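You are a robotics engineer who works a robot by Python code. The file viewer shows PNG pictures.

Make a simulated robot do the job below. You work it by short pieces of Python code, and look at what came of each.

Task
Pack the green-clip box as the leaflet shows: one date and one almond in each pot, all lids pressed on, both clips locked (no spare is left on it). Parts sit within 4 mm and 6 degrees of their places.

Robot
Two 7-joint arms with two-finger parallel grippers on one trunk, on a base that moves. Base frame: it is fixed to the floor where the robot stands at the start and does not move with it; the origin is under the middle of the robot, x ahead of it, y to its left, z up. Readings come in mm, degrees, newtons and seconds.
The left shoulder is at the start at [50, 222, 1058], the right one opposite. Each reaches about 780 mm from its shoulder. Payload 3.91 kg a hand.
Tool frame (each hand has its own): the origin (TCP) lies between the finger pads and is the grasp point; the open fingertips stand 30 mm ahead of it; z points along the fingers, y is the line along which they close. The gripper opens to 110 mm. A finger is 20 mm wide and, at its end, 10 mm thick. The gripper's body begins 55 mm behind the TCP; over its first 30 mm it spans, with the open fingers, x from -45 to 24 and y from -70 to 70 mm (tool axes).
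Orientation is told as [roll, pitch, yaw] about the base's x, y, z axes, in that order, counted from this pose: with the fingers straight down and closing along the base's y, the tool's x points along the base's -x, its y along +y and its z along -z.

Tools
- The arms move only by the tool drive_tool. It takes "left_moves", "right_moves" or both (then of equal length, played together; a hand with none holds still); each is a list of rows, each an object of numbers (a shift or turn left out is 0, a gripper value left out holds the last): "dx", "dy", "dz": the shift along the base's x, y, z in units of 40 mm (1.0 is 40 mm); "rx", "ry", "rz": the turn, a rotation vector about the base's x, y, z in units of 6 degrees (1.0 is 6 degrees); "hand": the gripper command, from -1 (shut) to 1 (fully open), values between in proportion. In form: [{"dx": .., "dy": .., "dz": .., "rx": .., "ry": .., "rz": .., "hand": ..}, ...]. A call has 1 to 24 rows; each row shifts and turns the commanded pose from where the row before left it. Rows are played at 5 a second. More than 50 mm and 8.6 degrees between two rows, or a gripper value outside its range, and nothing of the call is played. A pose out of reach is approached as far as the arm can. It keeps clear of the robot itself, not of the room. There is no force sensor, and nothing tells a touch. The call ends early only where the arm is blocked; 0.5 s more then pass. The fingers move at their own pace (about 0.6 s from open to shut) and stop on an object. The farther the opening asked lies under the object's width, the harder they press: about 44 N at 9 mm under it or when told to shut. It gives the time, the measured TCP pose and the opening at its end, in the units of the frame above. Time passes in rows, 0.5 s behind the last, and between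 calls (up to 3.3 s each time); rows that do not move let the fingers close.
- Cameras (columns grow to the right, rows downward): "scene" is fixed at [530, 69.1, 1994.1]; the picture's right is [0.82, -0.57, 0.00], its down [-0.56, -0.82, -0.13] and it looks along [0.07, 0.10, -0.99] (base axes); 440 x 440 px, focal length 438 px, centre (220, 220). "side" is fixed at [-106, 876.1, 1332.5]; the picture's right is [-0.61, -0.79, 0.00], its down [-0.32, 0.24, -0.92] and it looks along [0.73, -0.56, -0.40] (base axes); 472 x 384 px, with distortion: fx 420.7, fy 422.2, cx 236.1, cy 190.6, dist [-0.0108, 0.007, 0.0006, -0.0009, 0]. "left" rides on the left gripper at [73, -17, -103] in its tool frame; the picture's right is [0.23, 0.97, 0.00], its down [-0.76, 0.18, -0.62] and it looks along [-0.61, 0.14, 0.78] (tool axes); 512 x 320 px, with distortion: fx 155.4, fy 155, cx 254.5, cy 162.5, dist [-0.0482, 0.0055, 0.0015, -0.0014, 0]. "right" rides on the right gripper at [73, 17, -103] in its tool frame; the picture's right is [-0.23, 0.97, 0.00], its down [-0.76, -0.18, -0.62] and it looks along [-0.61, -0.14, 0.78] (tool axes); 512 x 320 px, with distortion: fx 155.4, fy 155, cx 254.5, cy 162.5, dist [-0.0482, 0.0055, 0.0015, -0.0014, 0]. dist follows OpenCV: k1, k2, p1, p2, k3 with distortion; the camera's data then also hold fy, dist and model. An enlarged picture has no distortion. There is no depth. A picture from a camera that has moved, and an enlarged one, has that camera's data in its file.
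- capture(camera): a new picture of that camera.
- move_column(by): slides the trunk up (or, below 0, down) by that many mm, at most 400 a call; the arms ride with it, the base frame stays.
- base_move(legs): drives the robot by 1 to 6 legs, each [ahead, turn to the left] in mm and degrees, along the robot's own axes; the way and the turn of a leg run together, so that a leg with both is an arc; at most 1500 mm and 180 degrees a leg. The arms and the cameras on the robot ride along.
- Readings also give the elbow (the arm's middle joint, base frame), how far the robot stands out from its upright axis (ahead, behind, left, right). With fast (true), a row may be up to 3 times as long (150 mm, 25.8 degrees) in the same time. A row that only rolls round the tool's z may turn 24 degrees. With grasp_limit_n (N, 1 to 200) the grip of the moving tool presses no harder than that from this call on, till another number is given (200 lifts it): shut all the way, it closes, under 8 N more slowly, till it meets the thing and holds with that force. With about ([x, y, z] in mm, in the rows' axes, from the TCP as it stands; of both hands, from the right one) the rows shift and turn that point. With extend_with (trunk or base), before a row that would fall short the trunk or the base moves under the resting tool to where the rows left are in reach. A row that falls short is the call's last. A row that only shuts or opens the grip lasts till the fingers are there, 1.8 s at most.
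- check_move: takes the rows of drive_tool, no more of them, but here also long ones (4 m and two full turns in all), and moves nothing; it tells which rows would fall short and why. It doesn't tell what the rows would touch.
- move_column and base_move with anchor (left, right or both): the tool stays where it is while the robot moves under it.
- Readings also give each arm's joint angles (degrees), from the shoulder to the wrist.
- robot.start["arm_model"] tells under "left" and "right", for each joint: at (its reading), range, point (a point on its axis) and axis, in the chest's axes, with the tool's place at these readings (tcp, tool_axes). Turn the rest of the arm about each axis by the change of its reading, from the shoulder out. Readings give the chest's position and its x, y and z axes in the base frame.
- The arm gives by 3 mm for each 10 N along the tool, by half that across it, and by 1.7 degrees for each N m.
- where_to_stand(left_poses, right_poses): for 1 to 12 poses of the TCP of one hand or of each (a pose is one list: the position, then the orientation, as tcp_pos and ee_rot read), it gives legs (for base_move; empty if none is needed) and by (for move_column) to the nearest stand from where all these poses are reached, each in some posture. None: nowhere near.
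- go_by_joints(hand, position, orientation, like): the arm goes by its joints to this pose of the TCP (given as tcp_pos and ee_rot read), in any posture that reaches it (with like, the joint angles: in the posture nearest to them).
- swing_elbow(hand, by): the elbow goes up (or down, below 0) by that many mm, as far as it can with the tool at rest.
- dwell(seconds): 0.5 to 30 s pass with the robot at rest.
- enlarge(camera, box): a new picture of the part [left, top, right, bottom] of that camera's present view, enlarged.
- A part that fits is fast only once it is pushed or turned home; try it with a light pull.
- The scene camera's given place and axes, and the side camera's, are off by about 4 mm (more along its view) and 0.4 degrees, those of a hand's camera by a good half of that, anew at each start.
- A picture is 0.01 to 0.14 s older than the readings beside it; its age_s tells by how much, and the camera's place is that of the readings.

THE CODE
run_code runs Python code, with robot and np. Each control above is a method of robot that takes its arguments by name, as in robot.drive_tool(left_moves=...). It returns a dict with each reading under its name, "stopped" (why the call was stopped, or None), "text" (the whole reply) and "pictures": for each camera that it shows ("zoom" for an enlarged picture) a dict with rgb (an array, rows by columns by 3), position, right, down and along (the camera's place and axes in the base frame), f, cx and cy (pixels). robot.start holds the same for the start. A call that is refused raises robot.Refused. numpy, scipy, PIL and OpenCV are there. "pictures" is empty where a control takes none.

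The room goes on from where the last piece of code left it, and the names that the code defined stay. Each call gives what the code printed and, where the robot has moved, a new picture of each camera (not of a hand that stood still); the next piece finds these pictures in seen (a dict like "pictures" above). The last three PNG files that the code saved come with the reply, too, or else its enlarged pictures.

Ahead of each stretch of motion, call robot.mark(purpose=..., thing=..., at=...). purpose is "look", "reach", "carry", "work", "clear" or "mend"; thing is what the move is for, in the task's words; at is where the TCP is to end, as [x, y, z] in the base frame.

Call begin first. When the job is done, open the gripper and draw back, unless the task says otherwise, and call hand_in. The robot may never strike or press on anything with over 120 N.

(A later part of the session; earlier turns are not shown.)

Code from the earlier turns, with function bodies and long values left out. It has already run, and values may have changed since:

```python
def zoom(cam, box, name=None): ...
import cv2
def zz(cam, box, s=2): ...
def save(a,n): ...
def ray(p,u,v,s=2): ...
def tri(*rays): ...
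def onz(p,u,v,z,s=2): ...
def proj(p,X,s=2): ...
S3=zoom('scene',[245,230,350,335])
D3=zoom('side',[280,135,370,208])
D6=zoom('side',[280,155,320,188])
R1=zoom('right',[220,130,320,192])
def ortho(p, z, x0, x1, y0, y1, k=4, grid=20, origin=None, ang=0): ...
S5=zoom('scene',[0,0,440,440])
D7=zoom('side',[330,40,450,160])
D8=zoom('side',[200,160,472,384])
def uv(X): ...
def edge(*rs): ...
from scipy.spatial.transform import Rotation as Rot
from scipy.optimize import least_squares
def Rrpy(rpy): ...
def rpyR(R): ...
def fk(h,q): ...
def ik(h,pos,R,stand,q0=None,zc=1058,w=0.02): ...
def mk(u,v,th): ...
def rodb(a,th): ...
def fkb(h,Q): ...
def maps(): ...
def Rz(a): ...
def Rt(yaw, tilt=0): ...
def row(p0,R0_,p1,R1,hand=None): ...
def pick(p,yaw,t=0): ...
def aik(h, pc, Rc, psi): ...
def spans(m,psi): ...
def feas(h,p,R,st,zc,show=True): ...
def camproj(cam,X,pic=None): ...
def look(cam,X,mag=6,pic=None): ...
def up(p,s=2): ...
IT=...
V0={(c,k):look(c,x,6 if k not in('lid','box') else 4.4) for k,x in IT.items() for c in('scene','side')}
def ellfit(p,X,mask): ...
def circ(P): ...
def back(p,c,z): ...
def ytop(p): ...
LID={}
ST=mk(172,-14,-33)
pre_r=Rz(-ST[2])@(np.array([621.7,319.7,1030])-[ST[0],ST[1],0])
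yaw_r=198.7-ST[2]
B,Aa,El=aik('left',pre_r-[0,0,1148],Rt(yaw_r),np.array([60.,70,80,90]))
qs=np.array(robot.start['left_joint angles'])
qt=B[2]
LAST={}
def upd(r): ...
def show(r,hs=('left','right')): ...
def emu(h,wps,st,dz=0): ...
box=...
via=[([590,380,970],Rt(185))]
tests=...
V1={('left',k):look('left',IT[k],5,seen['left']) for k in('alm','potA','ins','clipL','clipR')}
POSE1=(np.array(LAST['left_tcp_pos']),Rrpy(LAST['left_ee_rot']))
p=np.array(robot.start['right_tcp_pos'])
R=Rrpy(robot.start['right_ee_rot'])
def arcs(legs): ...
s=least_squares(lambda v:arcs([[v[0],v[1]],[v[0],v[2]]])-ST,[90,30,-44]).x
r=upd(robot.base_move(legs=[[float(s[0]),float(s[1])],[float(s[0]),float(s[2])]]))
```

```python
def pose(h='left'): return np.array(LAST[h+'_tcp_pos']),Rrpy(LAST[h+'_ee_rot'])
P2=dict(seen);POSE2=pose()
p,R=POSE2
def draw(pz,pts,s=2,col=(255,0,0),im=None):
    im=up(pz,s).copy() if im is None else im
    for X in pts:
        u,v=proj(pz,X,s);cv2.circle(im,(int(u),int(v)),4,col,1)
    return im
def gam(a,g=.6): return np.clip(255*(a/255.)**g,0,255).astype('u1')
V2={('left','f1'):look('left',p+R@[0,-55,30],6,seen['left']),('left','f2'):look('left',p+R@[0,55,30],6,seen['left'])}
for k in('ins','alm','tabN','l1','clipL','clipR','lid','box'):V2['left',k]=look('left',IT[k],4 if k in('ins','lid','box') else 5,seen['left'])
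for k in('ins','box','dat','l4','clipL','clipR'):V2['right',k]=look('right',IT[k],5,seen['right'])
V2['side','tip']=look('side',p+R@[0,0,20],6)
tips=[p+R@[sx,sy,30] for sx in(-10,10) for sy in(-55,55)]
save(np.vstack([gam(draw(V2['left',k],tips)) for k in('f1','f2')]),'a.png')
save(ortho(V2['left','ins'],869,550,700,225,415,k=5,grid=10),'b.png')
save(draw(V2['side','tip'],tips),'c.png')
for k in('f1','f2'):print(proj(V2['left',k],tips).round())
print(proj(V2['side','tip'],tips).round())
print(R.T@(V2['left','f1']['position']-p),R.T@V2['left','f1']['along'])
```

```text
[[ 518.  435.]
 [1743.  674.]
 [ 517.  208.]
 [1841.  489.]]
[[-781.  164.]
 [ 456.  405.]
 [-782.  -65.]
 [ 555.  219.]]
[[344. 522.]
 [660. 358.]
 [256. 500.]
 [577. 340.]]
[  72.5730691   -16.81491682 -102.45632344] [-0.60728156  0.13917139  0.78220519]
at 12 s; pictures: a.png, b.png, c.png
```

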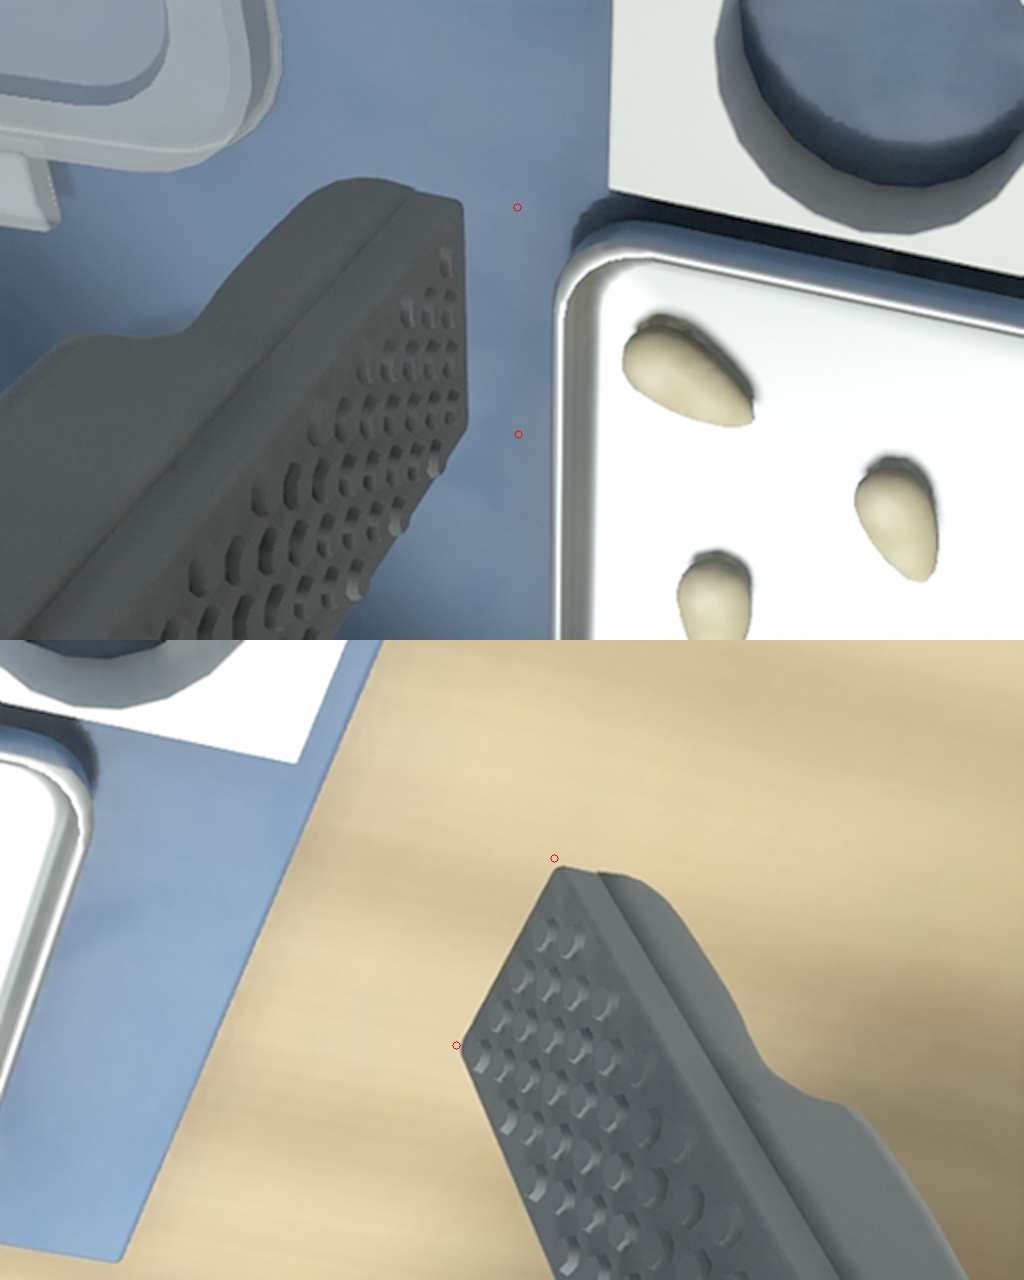

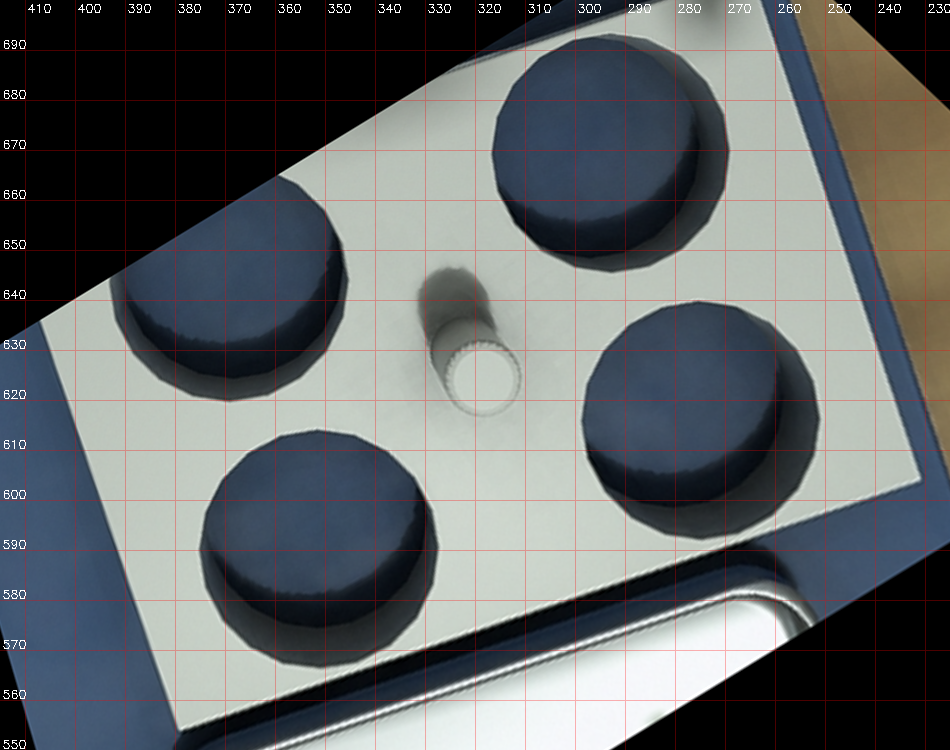

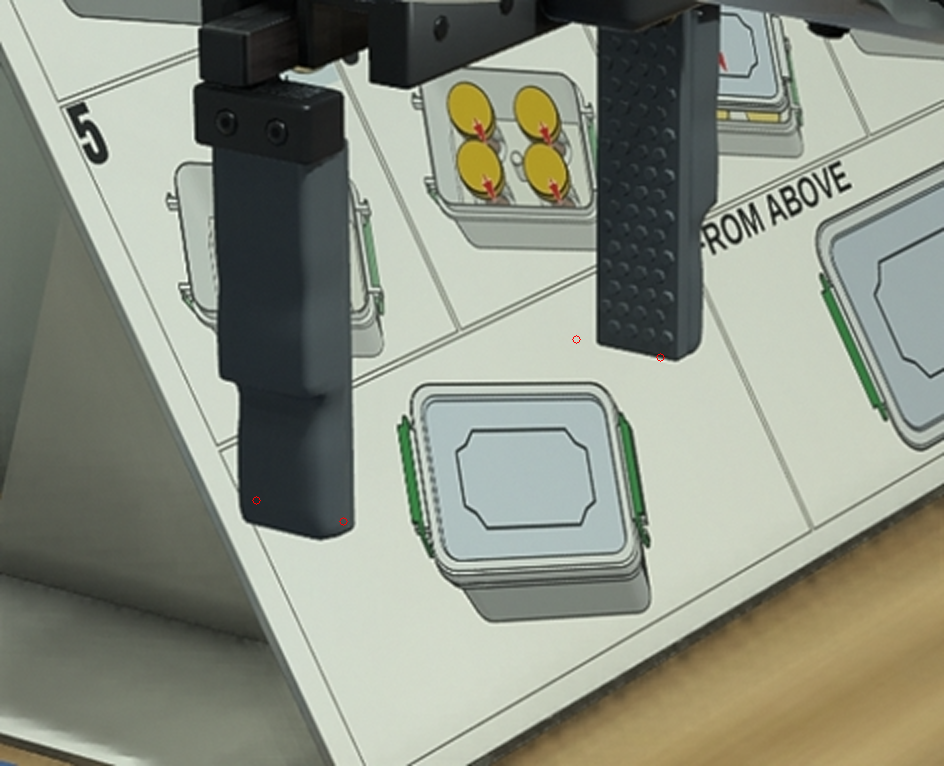

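```python
FEAT={'h1':[635.2,366.4,869],'h2':[660.8,291,869],'h3':[582.6,348.4,869],'h4':[608,273,869],
'a1':[517,354.5,858],'a2':[510.3,312,858],'a3':[533.7,271,858],'a4':[490.3,265,858],'a5':[474.7,333,858],
'd1':[834.3,433.6,860],'d2':[848.2,392,860],'d3':[806.7,378.6,860],'d4':[772.3,421.6,860],'d5':[770.6,351.4,860],
'l1':LID['l1'],'l2':LID['l2'],'l3':LID['l3'],'l4':LID['l4']}
def blob(p,X,kind,rad=24,k=5):
    # returns the centre (world, on the plane of X) of the blob nearest X
    X=np.array(X,float);rad={'h':38,'l':42}.get(kind,rad)
    im=ortho(p,X[2],-rad,rad,-rad,rad,k=k,grid=0,origin=X).astype(int)
    if (X-p['position'])@p['along']<50:return None
    valid=im.sum(2)>0
    if kind=='h':
        g=im.min(2);hi=np.percentile(g[valid],75) if valid.any() else 0;m=(g<hi*.8)
    elif kind=='a': m=(im[...,0]-im[...,2]>22)&(im[...,0]>110)
    elif kind=='d': m=(im[...,0]>im[...,1]*1.22+2)&(im[...,0]<170)
    else:
        y=(im[...,0]-im[...,2]>90)&(abs(im[...,0]-im[...,1])<45)
        if y.sum()<50:return None
        m=y&(im[...,0]>.86*np.percentile(im[...,0][y],70))
    m=cv2.morphologyEx((m&valid).astype('u1'),cv2.MORPH_CLOSE,np.ones((5,5),'u1'));m=cv2.morphologyEx(m,cv2.MORPH_OPEN,np.ones((5,5),'u1'))
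    best=None
    for c in cv2.findContours(m,cv2.RETR_EXTERNAL,cv2.CHAIN_APPROX_NONE)[0]:
        if len(c)<40:continue
        M=cv2.moments(c);A=M['m00']/k/k
        if A<100:continue
        u,v=M['m10']/M['m00']+.5,M['m01']/M['m00']+.5;d=np.hypot(u/k-rad,v/k-rad)
        cc=c[:,0]
        if cc.min()<2 or cc.max()>m.shape[0]-3 or not cv2.erode(valid.astype('u1'),np.ones((7,7),'u1'))[cc[:,1],cc[:,0]].all():continue
        sol=M['m00']/cv2.contourArea(cv2.convexHull(c))
        if d<16 and sol>.95 and(best is None or d<best[0]):
            ang=np.degrees(.5*np.arctan2(2*M['mu11'],M['mu02']-M['mu20']))
            best=(d,X+[rad-v/k,rad-u/k,0],A,ang)
    return None if best is None else best[1:]
VIEWS=[]  # (camera, pose id, picture)
for pid,V in enumerate((V0,V1,V2)):
    for (c,k),p in V.items():
        if k=='tip':continue
        VIEWS.append((c,pid if c in('left','right') else 0,p))
OBS={}
def collect(views):
    for c,pid,p in views:
        for n,X in FEAT.items():
            if (c,pid,n) in OBS:continue
            u,v=proj(p,X,1);H,W=p['rgb'].shape[:2]
            if not(0<u<W and 0<v<H):continue
            b=blob(p,X,n[0])
            if b is None:continue
            if n[0]=='h' and not 1550<b[1]<1900:continue
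            if n[0]=='l' and not 1950<b[1]<2400:continue
            OBS[c,pid,n]=(p,proj(p,b[0],1));print(c,pid,n,(b[0]-X).round(1)[:2],round(b[1]),round(b[2]))
collect(VIEWS)
```

```text
scene 0 a2 [-0.8 -0.2] 225 46
side 0 h1 [0.7 0.4] 1713 -86
side 0 h3 [0.8 0.5] 1719 -86
side 0 h4 [0.9 0.1] 1719 -89
side 0 a1 [ 2.4 -1.6] 290 87
side 0 a2 [ 2.3 -2.3] 317 34
scene 0 a1 [-0.8  0.2] 227 84
scene 0 a3 [-0.9  0.1] 229 62
scene 0 a4 [-0.1  0.2] 231 45
scene 0 a5 [-0.3 -0.4] 222 23
side 0 a3 [ 2.2 -2.1] 322 58
side 0 a4 [ 3.1 -2. ] 310 43
side 0 a5 [ 3.5 -2.5] 283 13
scene 0 d1 [-0.2  0.1] 338 -30
scene 0 d2 [-0.3 -0. ] 359 -36
scene 0 d3 [-0.4 -0.1] 357 -36
scene 0 d4 [-0.1 -0.1] 340 -39
scene 0 d5 [-0.3  0.1] 336 47
side 0 d1 [ 1.4 -0.7] 351 -28
side 0 d4 [ 2.  -0.8] 375 -34
side 0 d5 [ 1.9 -2.1] 650 -5
scene 0 l1 [-0.5 -0.6] 2156 -68
side 0 l1 [0.7 0.5] 2149 -19
scene 0 l3 [-0.1 -0.4] 2132 88
side 0 l2 [0.6 0.4] 2147 -7
scene 0 l2 [-0.3 -0.5] 2157 -74
side 0 l3 [0.8 0.3] 2128 -37
scene 0 l4 [-0.2 -0.3] 2150 79
side 0 l4 [0.5 0.2] 2141 -11
left 0 h3 [ 6.6 -2.4] 1739 -63
left 0 h4 [ 7. -3.] 1743 -77
left 0 a1 [ 6.5 -2.4] 265 80
left 0 a2 [ 6.5 -3.1] 261 42
left 0 a3 [ 6.7 -3.4] 269 57
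left 0 a4 [ 7.  -3.4] 259 43
left 0 a5 [ 6.8 -3.3] 246 23
right 0 a1 [ 2.1 -0.7] 268 79
right 0 a2 [ 2.2 -1. ] 259 46
right 0 a3 [ 2.2 -0.8] 262 59
right 0 a4 [ 2.6 -1. ] 248 44
right 0 a5 [ 2.7 -1.3] 248 26
left 0 l1 [ 5.  -1.2] 2168 -45
right 0 h1 [ 2.1 -1.6] 1666 6
right 0 h3 [ 2.1 -1.8] 1707 -43
right 0 d4 [0.1 1.8] 336 33
right 0 l4 [ 2.4 -2.5] 2132 23
left 1 a2 [7.9 1.5] 255 44
left 1 a3 [8.1 1.2] 260 61
left 1 a4 [8.2 1.2] 256 45
left 1 a5 [7.9 1.4] 248 22
left 1 h4 [9.2 2. ] 1752 45
right 1 h1 [ 3.3 -0.4] 1714 -27
right 1 h3 [ 3.  -0.2] 1716 -39
right 1 a3 [2.8 0.4] 262 59
right 1 d4 [4.4 0.3] 462 -37
right 1 l4 [ 4.2 -0.4] 2147 22
right 1 l2 [ 3.4 -1.4] 2145 48
right 1 l3 [ 4.3 -1.2] 2105 -72
right 1 a1 [2.9 0.5] 267 80
right 1 a2 [2.9 0.2] 258 45
right 1 a4 [3.2 0.3] 251 44
right 1 a5 [ 3.2 -0.1] 255 26
left 2 a1 [5.  2.6] 205 87
left 2 a2 [5.2 1.6] 215 49
left 2 h2 [8.5 1.8] 1766 -24
left 2 h3 [7.5 2.8] 1774 -54
left 2 h4 [7.9 1.9] 1766 -3
left 2 a3 [5.4 1.2] 204 65
left 2 a4 [5.8 1.4] 228 45
left 2 a5 [5.2 1.6] 212 24
left 2 l1 [4.9 6.9] 2218 -87
right 2 h1 [ 2.1 -0.2] 1706 -24
right 2 h2 [ 2.1 -0.3] 1719 -51
right 2 h4 [ 2.  -0.1] 1721 -38
right 2 d1 [2.5 0.3] 453 -29
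right 2 d2 [ 3.2 -0.1] 460 -35
right 2 d3 [ 2.8 -0. ] 416 -37
at 12 s; pictures: none, as the robot has not moved
```

```python
POSES={('left',0):(np.array(robot.start['left_tcp_pos']),Rrpy(robot.start['left_ee_rot'])),('left',1):POSE1,('left',2):POSE2}
TIPOBS=[('left',2,V2['left','f1'],(464,200),(10,-1)),('left',2,V2['left','f1'],(468,422),(-10,-1)),('left',2,V2['left','f2'],(560,225),(10,1)),('left',2,V2['left','f2'],(461,407),(-10,1)),
('side',1,V1['side','tip'],(495,293),(10,1)),('side',1,V1['side','tip'],(614,309),(-10,1)),('side',2,V2['side','tip'],(597,344),(10,1)),('side',2,V2['side','tip'],(681,361),(-10,1)),
('side',0,D7,(483,581),(-10,1)),('side',0,D7,(553,596),(10,1))]
MAN=[(S3,'scene',0,'g1',(157,155)),(D6,'side',0,'g1',(492,445)),(R1,'right',0,'g1',(830,374)),(V1['left','clipL'],'left',1,'g1',(922,410)),(S3,'scene',0,'g2',(440,46)),(D6,'side',0,'g2',(97,212)),(S3,'scene',0,'g3',(432,838)),(D3,'side',0,'g3',(848,298)),(R1,'right',0,'g3',(130,374))]
for p_,c,pid,n,q in MAN: OBS[c,pid,n]=(p_,np.array(q)/2)
FEAT0=dict(FEAT);FEAT0.update(g1=[657.8,59.3,905],g2=[745.6,40.4,905],g3=[608.3,-146,906])
def corr(p,x,dp=None):
    M=np.stack([p['right'],p['down'],p['along']],1);M2=M@Rot.from_rotvec(np.radians(x[3:6])).as_matrix();pos=p['position']+M@x[:3]
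    if dp is not None: pos=pos+dp[:3];M2=Rot.from_rotvec(np.radians(dp[3:6])).as_matrix()@M2
    q=dict(p);q.update(position=pos,right=M2[:,0],down=M2[:,1],along=M2[:,2]);return q
def BA(verbose=True):
    names=sorted({k[2] for k in OBS});pk=sorted({k[:2] for k in OBS if k[0] in('left','right')}|set(POSES));cams=['scene','side','left','right']
    def un(x):
        C={c:x[6*i:6*i+6] for i,c in enumerate(cams)};o=24
        D={k:x[o+6*i:o+6*i+6] for i,k in enumerate(pk)};o+=6*len(pk)
        X={n:np.array(FEAT0[n],float)+x[o+3*i:o+3*i+3] for i,n in enumerate(names)};return C,D,X,x[-2:]
    def f(x,det=False):
        C,D,X,g=un(x);r=[];info=[]
        for (c,pid,n),(p,q) in OBS.items():
            pc=corr(p,C[c],D.get((c,pid)));d=np.linalg.norm(X[n]-pc['position']);e=(proj(pc,X[n],1)-q)*d/p['f']
            r+=list(e/{'h':.25,'l':.25,'a':.7,'d':1.,'g':.6}[n[0]]);info.append((c,pid,n,e.round(1)))
        for c,pid,p,q,(sx,sy) in TIPOBS:
            P_,R_=POSES['left',pid];dp=D['left',pid];Y=P_+R_@[sx,sy*(56+g[0]),30+g[1]]
            if c=='left': pc=corr(p,C[c])
            else: pc=corr(p,C[c]);Y=Y+dp[:3]
            e=(proj(pc,Y,2)-q)/2*np.linalg.norm(Y-pc['position'])/p['f'];r+=list(e/.35);info.append((c,pid,'tip',e.round(1)))
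        for c in cams: r+=list(C[c]/(np.array([4,4,6,.4,.4,.4])*(1 if c in('scene','side') else .55)))
        for k in pk: r+=list(D[k]/[.7,.7,.7,.07,.07,.07])
        for n in names: r+=list((X[n]-FEAT0[n])/30)
        for grp in(['h1','h2','h3','h4'],['l1','l2','l3','l4']):
            z=np.array([X[n][2] for n in grp]);r+=list((z-z.mean())/.15)
        r+=list(g/[1,.4])
        return info if det else np.array(r)
    s=least_squares(f,np.zeros(24+6*len(pk)+3*len(names)+2),loss='soft_l1')
    C,D,X,g=un(s.x)
    if verbose:
        for c in C:print(c,C[c].round(2))
        for k in D:print(k,D[k].round(2))
        for n in X:print(n,X[n].round(1),(X[n]-FEAT0[n]).round(1))
        print('g',g,'cost',s.cost);print([i for i in f(s.x,True) if abs(i[3]).max()>.9])
    return C,D,X
CC,DD,XX=BA()
```

```text
scene [  5.54 -11.03   6.75  -0.36  -0.05   0.11]
side [-4.89  6.87 15.89  0.4   0.09  0.2 ]
left [ 1.68 -0.41  8.01  0.14  0.01  0.16]
right [ 4.3   1.71  6.65  0.14  0.05 -0.  ]
('left', 0) [-10.61  -2.01  15.65   0.09   0.02  -0.02]
('left', 1) [ 1.73  2.62 -0.08 -0.38 -0.    0.  ]
('left', 2) [-0.9  -0.35 -0.53  0.24  0.02  0.01]
('right', 0) [ 0.16  0.18  0.25  0.07 -0.03 -0.05]
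('right', 1) [ 0.38 -0.36 -0.01 -0.04  0.02  0.01]
('right', 2) [-0.19  0.4  -0.25  0.    0.03  0.03]
a1 [523.2 354.6 858.1] [6.2 0.1 0.1]
a2 [516.6 312.  858.1] [6.3 0.  0.1]
a3 [539.7 271.5 858.2] [6.  0.5 0.2]
a4 [497.3 265.7 857.9] [ 7.   0.7 -0.1]
a5 [481.8 332.8 858. ] [ 7.1 -0.2  0. ]
d1 [838.  431.6 861. ] [ 3.7 -2.   1. ]
d2 [852.3 390.1 860.9] [ 4.1 -1.9  0.9]
d3 [810.9 376.9 860.9] [ 4.2 -1.7  0.9]
d4 [775.9 420.4 861.1] [ 3.6 -1.2  1.1]
d5 [774.8 349.9 861.3] [ 4.2 -1.5  1.3]
g1 [662.2  61.3 902.5] [ 4.4  2.  -2.5]
g2 [750.7  41.6 904.2] [ 5.1  1.2 -0.8]
g3 [ 613.7 -142.9  904.5] [ 5.4  3.1 -1.5]
h1 [641.3 366.3 868.1] [ 6.1 -0.1 -0.9]
h2 [666.6 291.1 868.1] [ 5.8  0.1 -0.9]
h3 [589.1 348.5 868. ] [ 6.5  0.1 -1. ]
h4 [614.4 273.5 868.1] [ 6.4  0.5 -0.9]
l1 [451.9 647.3 857.5] [ 7. -2. -1.]
l2 [590.9 690.9 857.5] [ 6.4 -3.5 -0.9]
l3 [686.9 712.4 857.6] [ 6.1 -4.2 -0.6]
l4 [783.4 510.7 857.7] [ 4.9 -2.4 -0.4]
g [-1.89860689 -0.11231308] cost 464.7571864518609
[('side', 0, 'a4', array([1. , 0.4])), ('side', 0, 'a5', array([1.1, 0.5])), ('scene', 0, 'd4', array([-1.3, -0. ])), ('left', 0, 'h4', array([ 2.8, -0.7])), ('left', 0, 'a2', array([0.9, 1.4])), ('left', 0, 'a3', array([2.7, 1.1])), ('left', 0, 'a4', array([2.7, 2.3])), ('left', 0, 'a5', array([-0. ,  2.1])), ('left', 0, 'l1', array([-14.1,   0.1])), ('right', 0, 'd4', array([-4.4,  3.4])), ('right', 1, 'd4', array([ 1.3, -0.5])), ('scene', 0, 'g1', array([0.3, 2.1])), ('side', 0, 'g1', array([-0.1,  1. ])), ('right', 0, 'g1', array([ 0.5, -1. ])), ('left', 2, 'tip', array([-0.1, -1.3])), ('side', 1, 'tip', array([ 1.1, -0. ])), ('side', 2, 'tip', array([-0.5, -1.2])), ('side', 2, 'tip', array([-0.2, -1.1])), ('side', 0, 'tip', array([-47.8,   0.2])), ('side', 0, 'tip', array([-46.7,   0.8]))]
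at 12 s; pictures: none, as the robot has not moved
```

```python
TIPOBS[-2:]=[('side',0,D7,(483,581),(-10,-1)),('side',0,D7,(553,596),(10,-1))]
for k in [('right',0,'d4'),('right',1,'d4'),('side',0,'d5')]:OBS.pop(k)
CC,DD,XX=BA()
```

```text
scene [ 1.82 -1.04 -2.91  0.11  0.22  0.03]
side [ 1.51  0.19  3.04  0.05 -0.27  0.22]
left [ 1.45 -1.04  4.35 -0.17  0.05  0.06]
right [-0.4   2.06  4.72  0.03  0.21  0.1 ]
('left', 0) [-0.26  0.12 -0.14  0.01  0.03  0.  ]
('left', 1) [ 0.35  0.34  0.8  -0.06  0.12 -0.02]
('left', 2) [-0.48 -0.22 -0.49  0.05 -0.03 -0.  ]
('right', 0) [-0.04  0.27 -0.01  0.05  0.   -0.02]
('right', 1) [-0.07 -0.54 -0.03 -0.03  0.02  0.04]
('right', 2) [ 0.34  0.02  0.04 -0.   -0.03 -0.01]
a1 [523.1 354.2 858. ] [ 6.1 -0.3 -0. ]
a2 [516.4 311.4 857.9] [ 6.1 -0.6 -0.1]
a3 [539.7 270.6 857.9] [ 6.  -0.4 -0.1]
a4 [497.  264.6 857.7] [ 6.7 -0.4 -0.3]
a5 [481.3 332.1 857.9] [ 6.6 -0.9 -0.1]
d1 [841.7 433.8 860. ] [ 7.4  0.2 -0. ]
d2 [856.1 391.7 859.9] [ 7.9 -0.3 -0.1]
d3 [814.2 378.2 859.9] [ 7.5 -0.4 -0.1]
d4 [780.1 421.4 859.7] [ 7.8 -0.2 -0.3]
d5 [777.8 350.7 861.3] [ 7.2 -0.7  1.3]
g1 [663.7  58.8 901.6] [ 5.9 -0.5 -3.4]
g2 [753.4  38.9 902.6] [ 7.8 -1.5 -2.4]
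g3 [ 615.  -147.3  902.9] [ 6.7 -1.3 -3.1]
h1 [642.3 366.5 867.6] [ 7.1  0.1 -1.4]
h2 [667.9 290.7 867.6] [ 7.1 -0.3 -1.4]
h3 [589.5 348.4 867.5] [ 6.9  0.  -1.5]
h4 [615.  272.8 867.6] [ 7.  -0.2 -1.4]
l1 [451.2 649.5 857.1] [ 6.3  0.2 -1.4]
l2 [591.7 694.9 857.1] [ 7.2  0.5 -1.3]
l3 [688.9 717.2 857.2] [ 8.1  0.6 -1. ]
l4 [786.4 513.4 857.2] [ 7.9  0.3 -0.9]
g [-0.28017402 -0.04825394] cost 25.12530851132665
[('scene', 0, 'g1', array([0.2, 1.9]))]
at 12 s; pictures: none, as the robot has not moved
```

```python
def cp(c,p,pid=None): return corr(p,CC[c],DD.get((c,pid)))
def lk(c,X,mag=6):
    return cp(c,look(c,X,mag))
from scipy.ndimage import map_coordinates
def rrect(x,n=14):
    cx,cy,an,a,b,z=x[:6];P=[];Nn=[]
    for t in np.linspace(-1,1,n):
        for s_ in(-1,1):
            P+= [[t*(a-24),s_*b],[s_*a,t*(b-24)]];Nn+=[[0,s_],[s_,0]]
    M=Rz(an)[:2,:2];P=np.array(P)@M.T+[cx,cy];Nn=np.array(Nn)@M.T
    return np.c_[P,np.full(len(P),z)],np.c_[Nn,np.zeros(len(P))]
def fitrr(views,x0,rng_=(3,1.5,1),free=(0,1,2,3,4,5),sign=1):
    x=np.array(x0,float)
    for rg_ in rng_:
        P,Nn=rrect(x);obs=[]
        for vi,p in enumerate(views):
            g=cv2.GaussianBlur(p['rgb'][...,2].astype('f4'),(0,0),.7)*sign;H,W=g.shape
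            for i in range(len(P)):
                q=proj(p,P[i],1);t=proj(p,P[i]+np.cross(Nn[i],[0,0,1]),1)-q;t/=np.linalg.norm(t);nn=np.array([-t[1],t[0]])
                sc=p['f']/((P[i]-p['position'])@p['along'])
                if not(8<q[0]<W-8 and 8<q[1]<H-8):continue
                d=np.arange(-rg_-1.5,rg_+1.51,.1)*sc
                pr=np.mean([map_coordinates(g,((q+t*o)+d[:,None]*nn-.5).T[::-1],order=1) for o in(-3,-1.5,0,1.5,3)],0)
                rid=pr[15:-15]-np.maximum(pr[:-30],pr[30:]);j=np.argmax(rid)
                if rid[j]>6 and 0<j<len(rid)-1: obs.append((vi,i,q+d[15+j]*nn,nn,sc))
        fr=list(free)
        def f(y):
            xx=x.copy();xx[fr]=y;P,_=rrect(xx);return np.array([(proj(views[vi],P[i],1)-q)@nn/sc for vi,i,q,nn,sc in obs])
        s=least_squares(f,x[fr],loss='cauchy',f_scale=.3);x[fr]=s.x
    print('fit',x.round(2),'n',[sum(o[0]==k for o in obs) for k in range(len(views))],'med',np.median(abs(s.fun)).round(2))
    return x
bv=[cp('scene',V0['scene','box']),cp('side',V0['side','box']),cp('right',V1['right','box'],1),cp('right',V2['right','box'],2),cp('left',V2['left','box'],2),cp('right',R1,0)]
RIM=fitrr(bv,[684.5,-52,77.6,93,67.5,915]);RING=fitrr(bv,[684.5,-52,77.6,72,47,846])
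def ov(p,sets,s=2):
    im=up(p,s).copy()
    for P in sets:
        for u,v in proj(p,P,s):
            if abs(u)<1e4 and abs(v)<1e4: cv2.circle(im,(int(u),int(v)),2,(255,0,0),-1)
    return im
save(ov(bv[3],[rrect(RIM)[0],rrect(RING)[0]]),'a.png');save(ov(bv[4],[rrect(RIM)[0],rrect(RING)[0]]),'b.png')
save(ortho(bv[0],RING[5]-1,-120,120,-85,85,k=4,grid=10,origin=RIM[:2],ang=RIM[2]),'c.png')
```

```text
fit [684.09 -53.55  76.72  93.01  67.43 914.92] n [42, 48, 42, 38, 42, 18] med 0.11
fit [683.83 -54.59  76.7   73.81  47.05 840.83] n [56, 54, 56, 39, 44, 56] med 0.15
at 12 s; pictures: a.png, b.png, c.png
```

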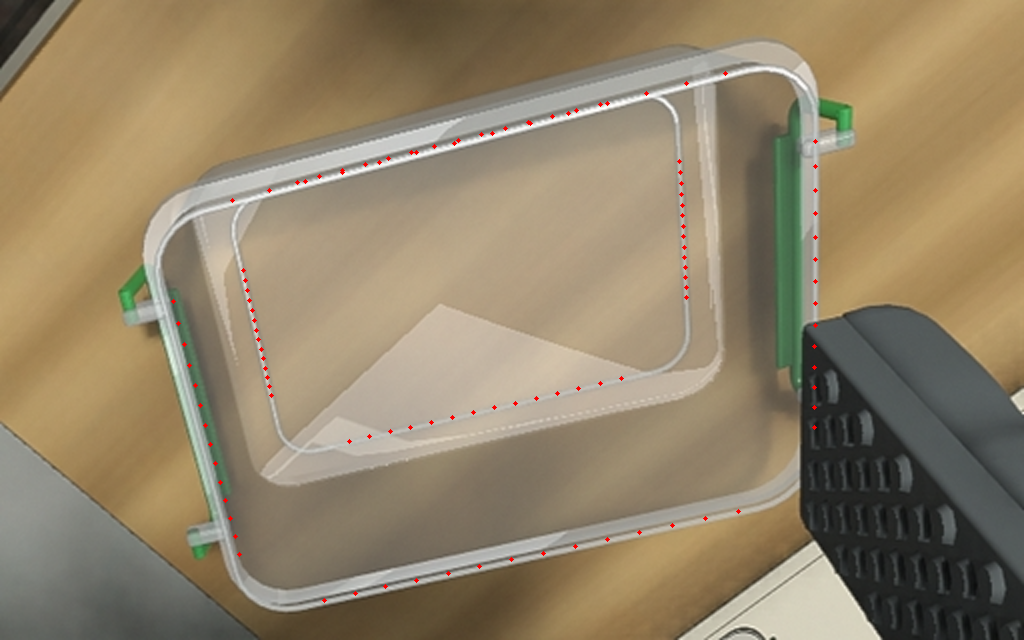

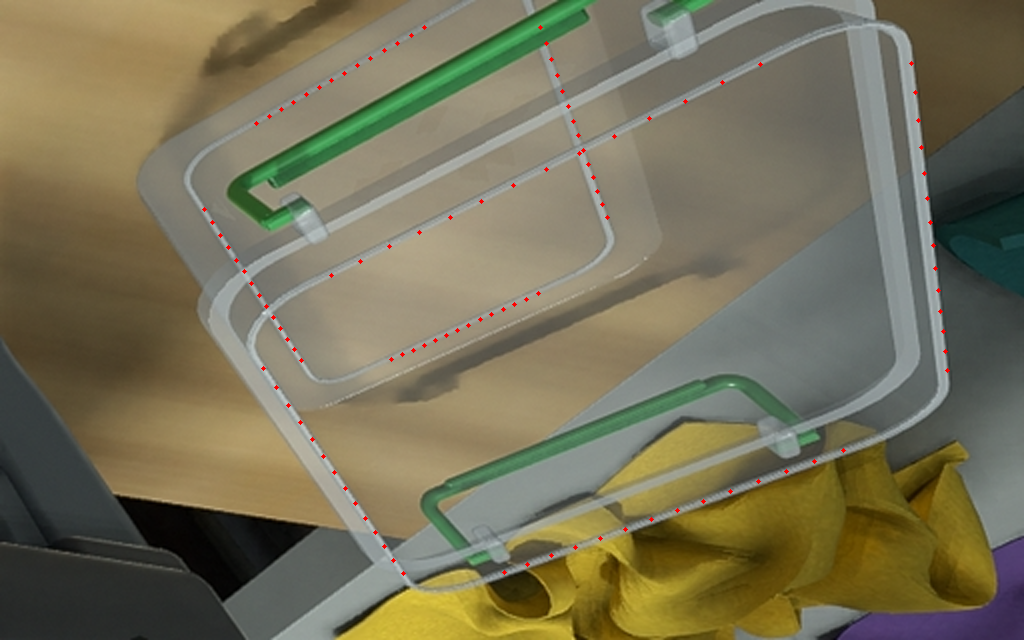

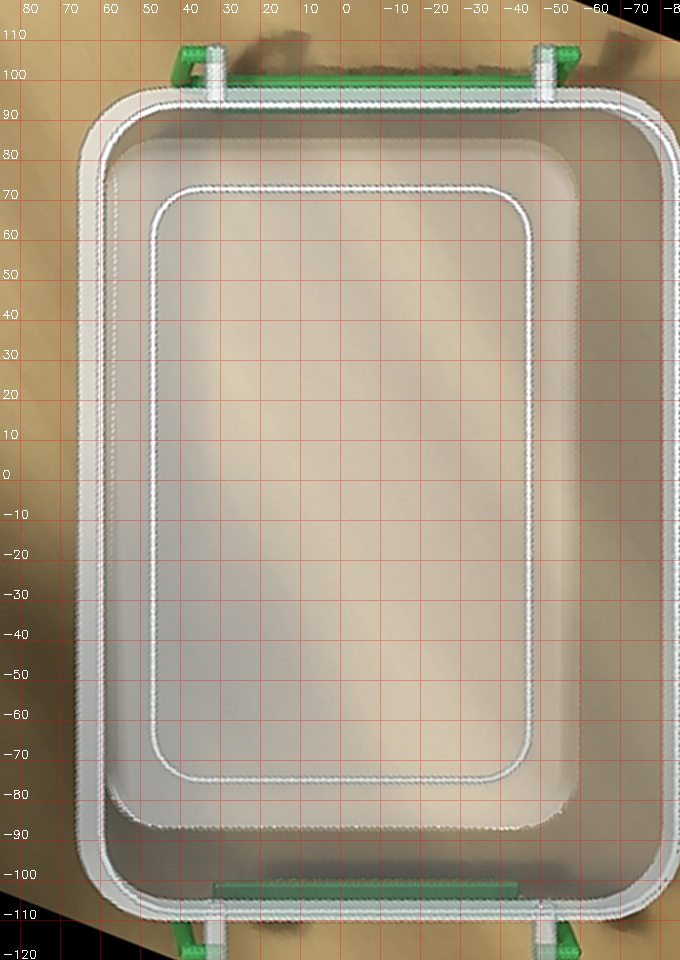

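```python
BOX=np.array([683.9,-54.4]);BA_=76.7
INS=np.mean([XX[k] for k in('h1','h2','h3','h4')],0);d=(XX['h1']+XX['h3']-XX['h2']-XX['h4'])/2;e=(XX['h1']+XX['h2']-XX['h3']-XX['h4'])/2
IA=np.degrees(np.arctan2(d[1],d[0]));print(INS,IA,np.degrees(np.arctan2(e[1],e[0])),np.linalg.norm(d),np.linalg.norm(e))
def vert(p,X0,dirn,a0,a1,z0,z1,k=8,grid=5):
    # rectify on the upright plane through X0 along dirn
    dirn=np.array([np.cos(np.radians(dirn)),np.sin(np.radians(dirn)),0]);W=int((a1-a0)*k);H=int((z1-z0)*k)
    uu,vv=np.meshgrid(np.arange(W)+.5,np.arange(H)+.5)
    X=np.array([X0[0],X0[1],0])+(a0+uu/k)[...,None]*dirn;X[...,2]=z1-vv/k
    q=proj(p,X,1)-.5;im=cv2.remap(p['rgb'],q[...,0].astype('f4'),q[...,1].astype('f4'),cv2.INTER_CUBIC).copy();o=im.copy()
    for z in np.arange(np.ceil(z0/grid)*grid,z1,grid): v=int((z1-z)*k);cv2.line(o,(0,v),(W,v),(255,0,0),1)
    for a in np.arange(np.ceil(a0/grid)*grid,a1,grid): u=int((a-a0)*k);cv2.line(o,(u,0),(u,H),(255,0,0),1)
    im=cv2.addWeighted(im,.75,o,.25,0)
    for z in np.arange(np.ceil(z0/grid)*grid,z1,grid): cv2.putText(im,'%d'%z,(2,int((z1-z)*k)-2),0,.4,(255,255,255),1)
    for a in np.arange(np.ceil(a0/grid/2)*grid*2,a1,grid*2): cv2.putText(im,'%d'%a,(int((a-a0)*k)+2,12),0,.4,(255,255,255),1)
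    return im
def bx(a,b,z=0): return np.r_[BOX+Rz(BA_)[:2,:2]@[a,b],z]
sd=cp('side',V0['side','ins'])
i1=vert(sd,INS+Rz(IA)@[77,0,0],IA-90,-62,62,838,875)
i2=vert(sd,INS,54,-62,62,860,897)
i3=vert(cp('side',V0['side','l1']),XX['l1'],67,-62,62,835,865)
i4=vert(cp('side',V0['side','box']),bx(0,59),BA_+180,-62,62,830,860)
save(np.vstack([i1,i2,i3,i4]),'a.png')
save(np.vstack([vert(cp('side',V0['side',k]),np.r_[x,0],an,-40,40,838,890) for k,x,an in(('potA',[457,411.7],50),('potC',[391,605],61))]),'b.png')
print('table edge',tri(ray(cp('scene',S5),308,365,1),ray(cp('side',D8),637,64)))
```

```text
[628.67923822 319.61533473 867.56717403] 108.64539536576245 18.779698670448106 79.94680270692331 55.83539654870528
table edge (array([ 592.2, -248.7,  835.7]), [0.3, 0.3])
at 12 s; pictures: a.png, b.png
```

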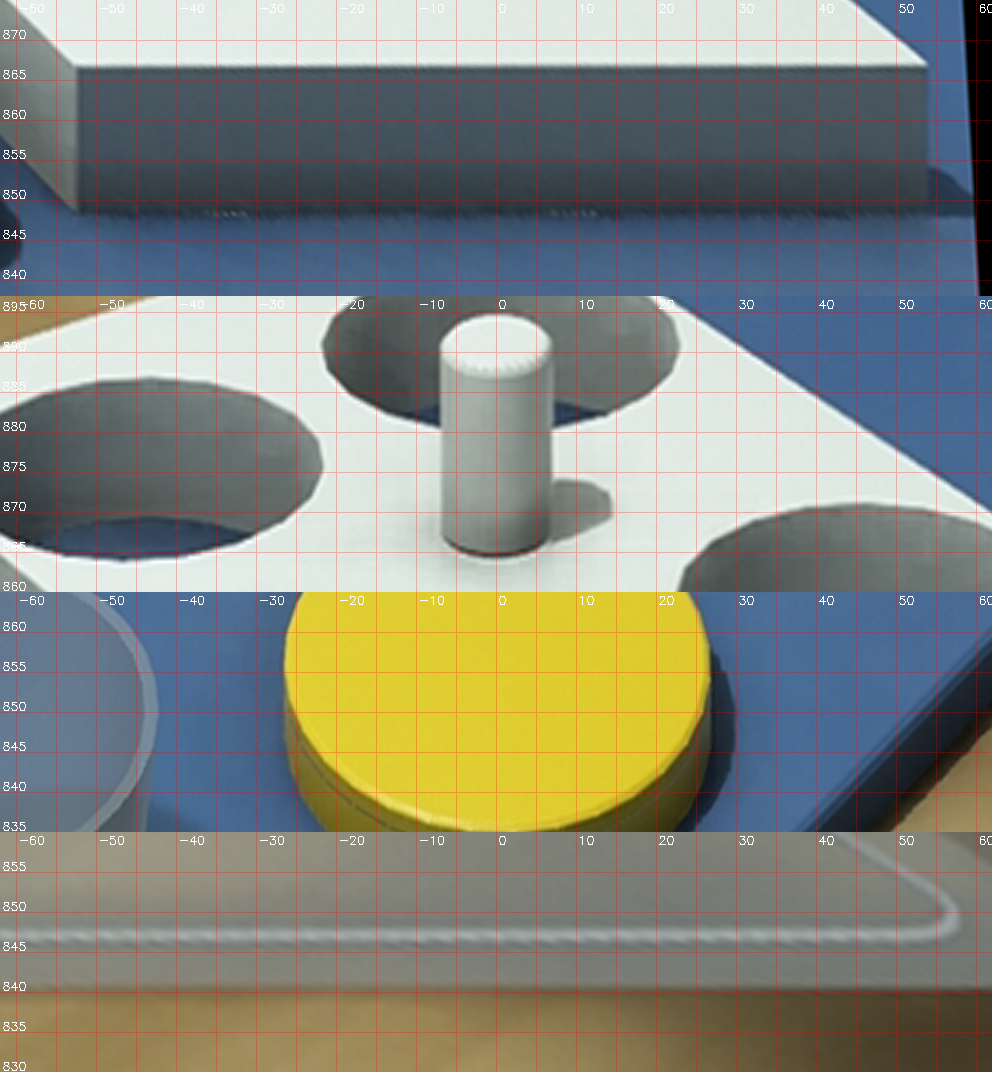

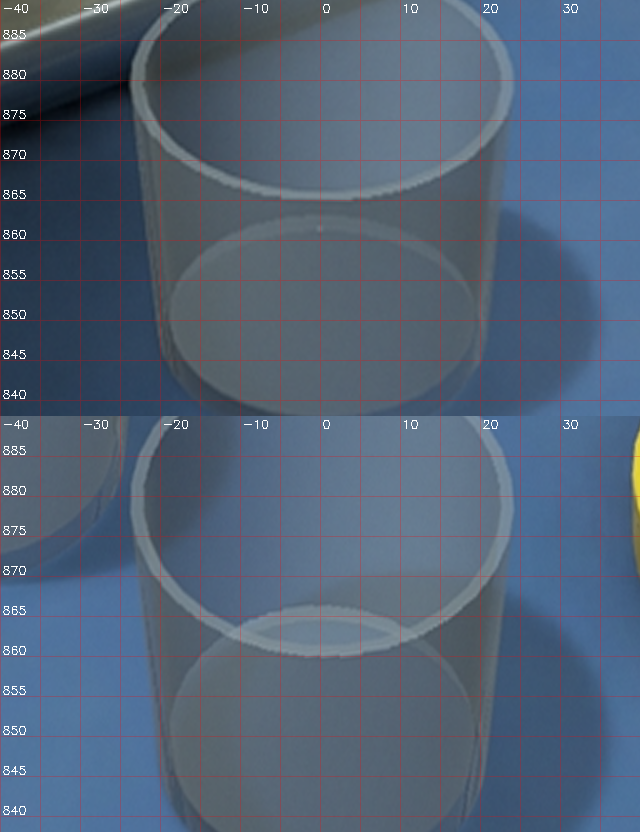

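```python
from scipy.spatial.transform import Slerp
CMD={h:list(pose(h))+[110.] for h in('left','right')}
def hv(w): return float(np.clip(w/55-1,-1,1))
def path(h,wps,vmax=44,wmax=7.8,blend=45,acc=16,vend=8,n=None):
    """wps: (pos,R or None,width or None); gives a list of (pos,R,width) per row, corners rounded, eased"""
    K=[tuple(CMD[h])]
    for w in wps:
        w=list(w)+[None]*(3-len(w));K.append((np.array(w[0],float),K[-1][1] if w[1] is None else w[1],K[-1][2] if w[2] is None else w[2]))
    P=np.array([k[0] for k in K]);m=len(K)-1;L=np.linalg.norm(np.diff(P,axis=0),axis=1)+1e-6
    pts=[P[0]];ts=[0.];tprev=0
    for i in range(1,m+1):
        if i<m:
            r0=min(blend,L[i-1]*(.5 if i>1 else .65));r1=min(blend,L[i]*(.5 if i<m-1 else .65))
            a=P[i]+(P[i-1]-P[i])*r0/L[i-1];b=P[i]+(P[i+1]-P[i])*r1/L[i];ta=i-r0/L[i-1];tb=i+r1/L[i]
        else: a=P[i];ta=i
        p0=pts[-1];t0=ts[-1]
        for s in np.linspace(0,1,41)[1:]: pts.append(p0+(a-p0)*s);ts.append(t0+(ta-t0)*s)
        if i<m:
            for s in np.linspace(0,1,31)[1:]: pts.append((1-s)**2*a+2*s*(1-s)*P[i]+s*s*b);ts.append((1-s)**2*ta+2*s*(1-s)*i+s*s*tb)
    pts=np.array(pts);ts=np.clip(ts,0,m);sl=Slerp(np.arange(m+1),Rot.from_matrix([k[1] for k in K]));Rs=sl(ts)
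    ds=np.maximum(np.linalg.norm(np.diff(pts,axis=0),axis=1),np.degrees((Rs[1:]*Rs[:-1].inv()).magnitude())*vmax/wmax)+1e-7
    S=np.r_[0,np.cumsum(ds)];Sm=(S[1:]+S[:-1])/2
    v=np.minimum.reduce([np.full(len(Sm),float(vmax)),np.sqrt(min(vmax,10)**2+2*acc*Sm),np.sqrt(min(vmax,vend)**2*.5+2*acc*.6*(S[-1]-Sm))])
    Tm=np.r_[0,np.cumsum(ds/v)];N=max(int(np.ceil(Tm[-1])),1,n or 0);tt=np.linspace(0,Tm[-1],N+1)[1:]
    t=np.interp(tt,Tm,ts);pp=np.stack([np.interp(tt,Tm,pts[:,j]) for j in range(3)],1)
    return [(pp[i],sl(min(t[i],m)).as_matrix(),float(np.interp(t[i],np.arange(m+1),[k[2] for k in K]))) for i in range(N)]
def torows(h,seq):
    p,R,w=CMD[h];o=[]
    for p1,R1,w1 in seq: o.append(row(p,R,p1,R1,hv(w1)));p,R=p1,R1
    return o
def play(left=None,right=None,check=True,quiet=False,**kw):
    S={h:list(s) for h,s in(('left',left),('right',right)) if s};n=max(len(s) for s in S.values())
    for s in S.values(): s+=[s[-1]]*(n-len(s))
    for i in range(0,n,24):
        rows={h+'_moves':torows(h,s[i:i+24]) for h,s in S.items()}
        if check:
            t=robot.check_move(**rows)['text']
            if 'every row is in reach' not in t or 'short' in t: raise Exception(t)
        r=upd(robot.drive_tool(**rows,**kw))
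        for h,s in S.items(): CMD[h]=list(s[i:i+24][-1])
        if r['stopped']: print(r['text']);raise Exception('stopped')
    for h in S:
        p,R=pose(h)
        if not quiet: print('t %.1f'%r['t'],h,'n',n,p,r[h+'_ee_rot'],'w',r[h+'_grip_width'],'err',(p-CMD[h][0]).round(1),np.degrees(Rot.from_matrix(R@CMD[h][1].T).as_rotvec()).round(1),'q',np.round(r[h+'_joint angles']).astype(int),'chest',r['chest position'][2])
    return r
def grip(h,w,n=1): return [(CMD[h][0],CMD[h][1],w)]*n
def tcp(tip,R): return np.array(tip,float)-30*R[:,2]
def chk(h,wps):
    p,R,_=CMD[h];rows=[]
    for w in wps: rows.append(row(p,R,w[0],w[1]));p,R=np.array(w[0],float),w[1]
    return robot.check_move(**{h+'_moves':rows})['text']
RR=Rt(BA_-180,45);print(RR.round(2))
park=tcp(bx(-250,20,1030),RR);print(park)
print(chk('right',[(park,RR),(tcp(bx(-106,0,880),RR),RR),(tcp(bx(-130,0,900),RR),RR),(tcp(bx(-100,0,925),RR),RR),(tcp(bx(-40,0,920),Rt(BA_-180,20)),Rt(BA_-180,20))]))
for t in(30,45,60):
    R_=Rt(BA_-180,t);print('R',t,feas('right',tcp(bx(-106,0,880),R_),R_,ST,1148))
    R_=Rt(BA_,t);print('L',t,feas('left',tcp(bx(106,0,880),R_),R_,ST,1148))
```

```text
[[ 0.16  0.97  0.16]
 [ 0.69 -0.23  0.69]
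 [ 0.71  0.   -0.71]]
[ 602.04389637 -313.73796486 1051.21320344]
every row is in reach
R 30  B [(38, 110)][ 83  33 -93  76 -70  62 -55] A []
L 30  B [(-44, -40), (42, 110)][ 84  41 -95  78 -67  63 -60] A []
R 45  B [(-42, -40), (40, 110)][ 77  38 -90  74 -56  57 -70] A []
L 45  B [(-60, -38), (42, 110)][ 77  45 -90  75 -52  60 -76] A []
R 60  B [(-58, -38), (40, 110)][ 71  39 -88  69 -37  56 -88] A []
L 60  B [(-78, -36), (42, 110)][ 72  45 -90  68 -33  61 -94] A []
at 12 s; pictures: scene, side
```

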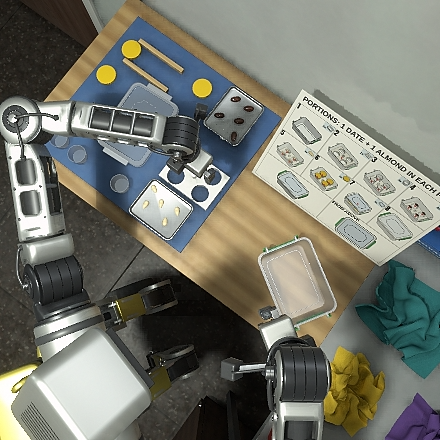

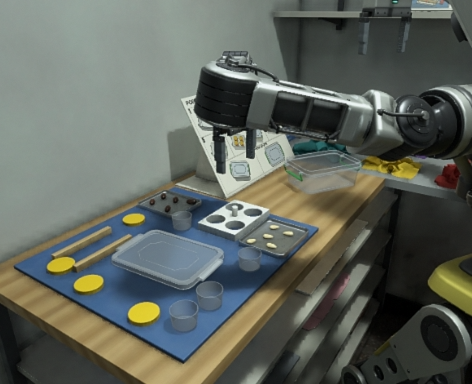

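```python
robot.mark(purpose='reach',thing='insert',at=[float(INS[0]),float(INS[1]),901])
Ri=Rt(IA+90)
l=path('left',[([INS[0],INS[1],960],Ri,44),([INS[0],INS[1],901],Ri,40)],n=11)
r_=path('right',[(park,RR,110)])
print(len(l),len(r_))
r=play(l,r_)
p,R=pose()
z=lk('left',[*INS[:2],880],3)
save(draw(z,[[*INS[:2],891],p+R@[0,0,30],p+R@[0,0,10]]),'a.png')
z=lk('side',[*INS[:2],880],6);save(draw(z,[[*INS[:2],891]]),'b.png')
```

```text
11 15
t 15.0 left n 15 [628.6 318.9 900.5] [-0.1, -0.1, -161.3] w 40.2 err [-0.1 -0.7 -0.5] [0.1 0.1 0.1] q [ 111   77 -125  109  -90   75   64] chest 1148.5
t 15.0 right n 15 [ 603.4 -316.4 1051.8] [-0.1, 45.1, -103.2] w 109.9 err [ 1.4 -2.7  0.6] [0.1 0.  0.2] q [100  55 -99  75 -41  78 -76] chest 1148.5
at 15 s; pictures: scene, right, left, side, a.png, b.png
```

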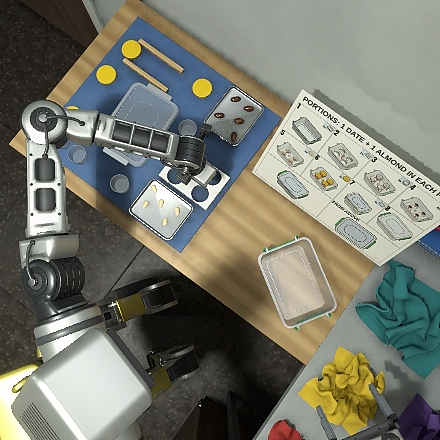

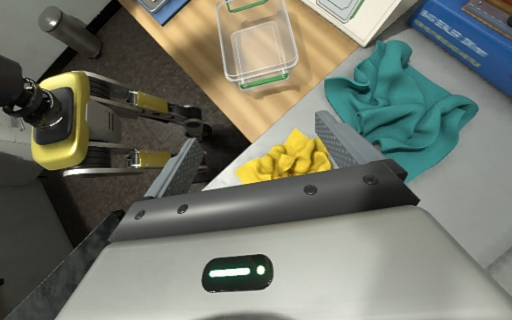

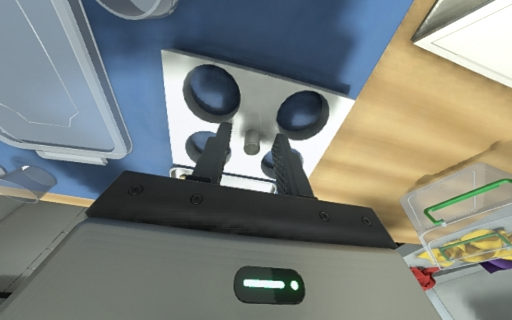

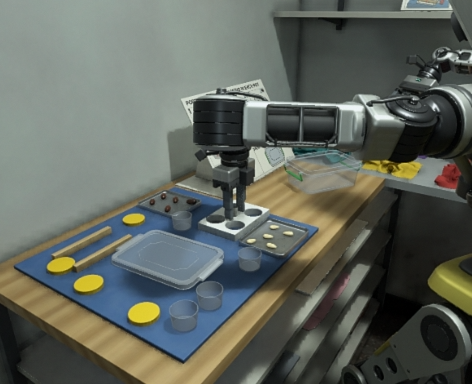

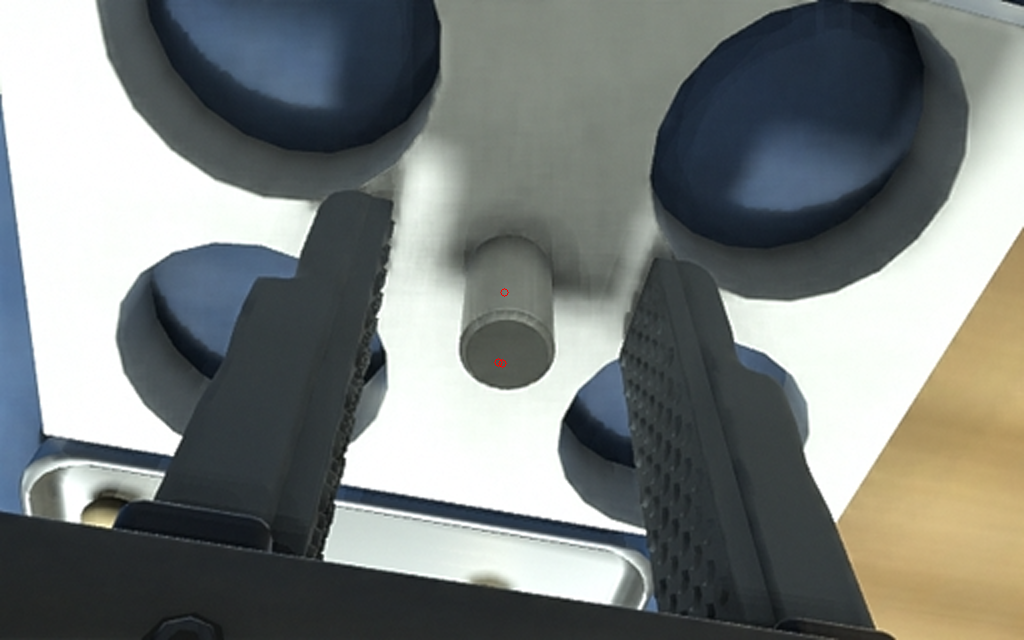

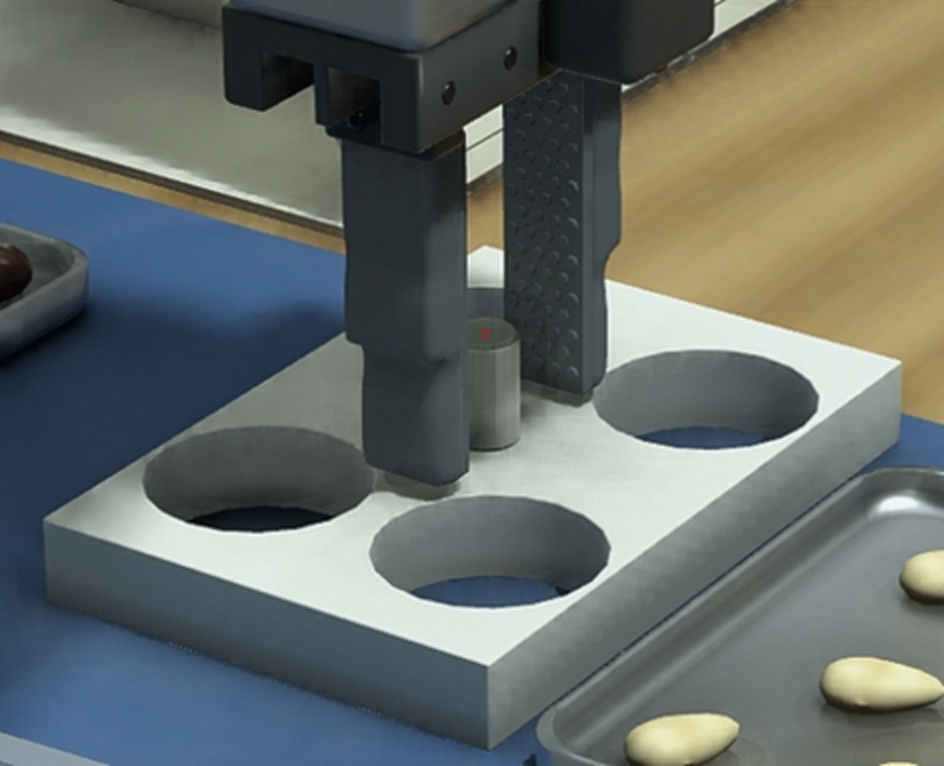

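```python
def toolcam(p,h='left'):
    # the picture's camera in the tool frame (free of reading noise)
    P_,R_=pose(h);q=dict(p);q.update(position=R_.T@(p['position']-P_),right=R_.T@p['right'],down=R_.T@p['down'],along=R_.T@p['along']);return q
def atcmd(p,h='left'):
    t=toolcam(p,h);P_,R_,_=CMD[h];q=dict(p);q.update(position=P_+R_@t['position'],right=R_@t['right'],down=R_@t['down'],along=R_@t['along']);return q
POSES['left',3]=pose();V3=[('left',3,look('left',[*INS[:2],868],2.3))];collect(V3)
V3r={k:look('right',x,m) for k,x,m in(('box',bx(0,0,890),3),('clip',bx(-105,0,895),6))}
RIM3=fitrr([cp('right',V3r['box'])],RIM,free=(0,1,2))
robot.mark(purpose='carry',thing='insert',at=[683.9,-54.4,895])
play(grip('left',0,2),grasp_limit_n=35)
Rb=Rt(BA_+90)
play(path('left',[([INS[0],INS[1],1005],Ri),([BOX[0],BOX[1],1005],Rb),([BOX[0],BOX[1],975],Rb)],blend=70))
z=lk('left',bx(0,0,930),2);save(up(z),'a.png')
for k,(a,b) in dict(h1=(40,-28),h2=(-40,-28),h3=(40,28),h4=(-40,28)).items():
    X=bx(a,b,941.5);o=blob(z,X,'h');print(k,None if o is None else ((o[0]-X).round(1),round(o[1])))
zs=lk('side',bx(0,0,910),4.4);save(up(zs),'b.png');zr=lk('right',bx(0,0,910),3);save(up(zr),'c.png')
```

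```text
fit [685.33 -56.36  76.68  93.01  67.43 914.92] n [39] med 0.14
t 16.4 left n 2 [628.5 319.1 900.5] [0.0, -0.1, -161.3] w 12.5 err [-0.2 -0.5 -0.5] [-0.   0.1  0.1] q [ 111   77 -125  109  -90   75   64] chest 1148.5
t 19.7 left n 14 [682.3 -56.  975. ] [-0.1, 0.1, 166.6] w 12.5 err [-1.6 -1.6  0. ] [ 0.1 -0.1 -0.1] q [ 102    9 -107   67  -73   81   55] chest 1147.7
h1 None
h2 None
h3 None
h4 None
at 20 s; pictures: scene, left, side, a.png, b.png, c.png
```

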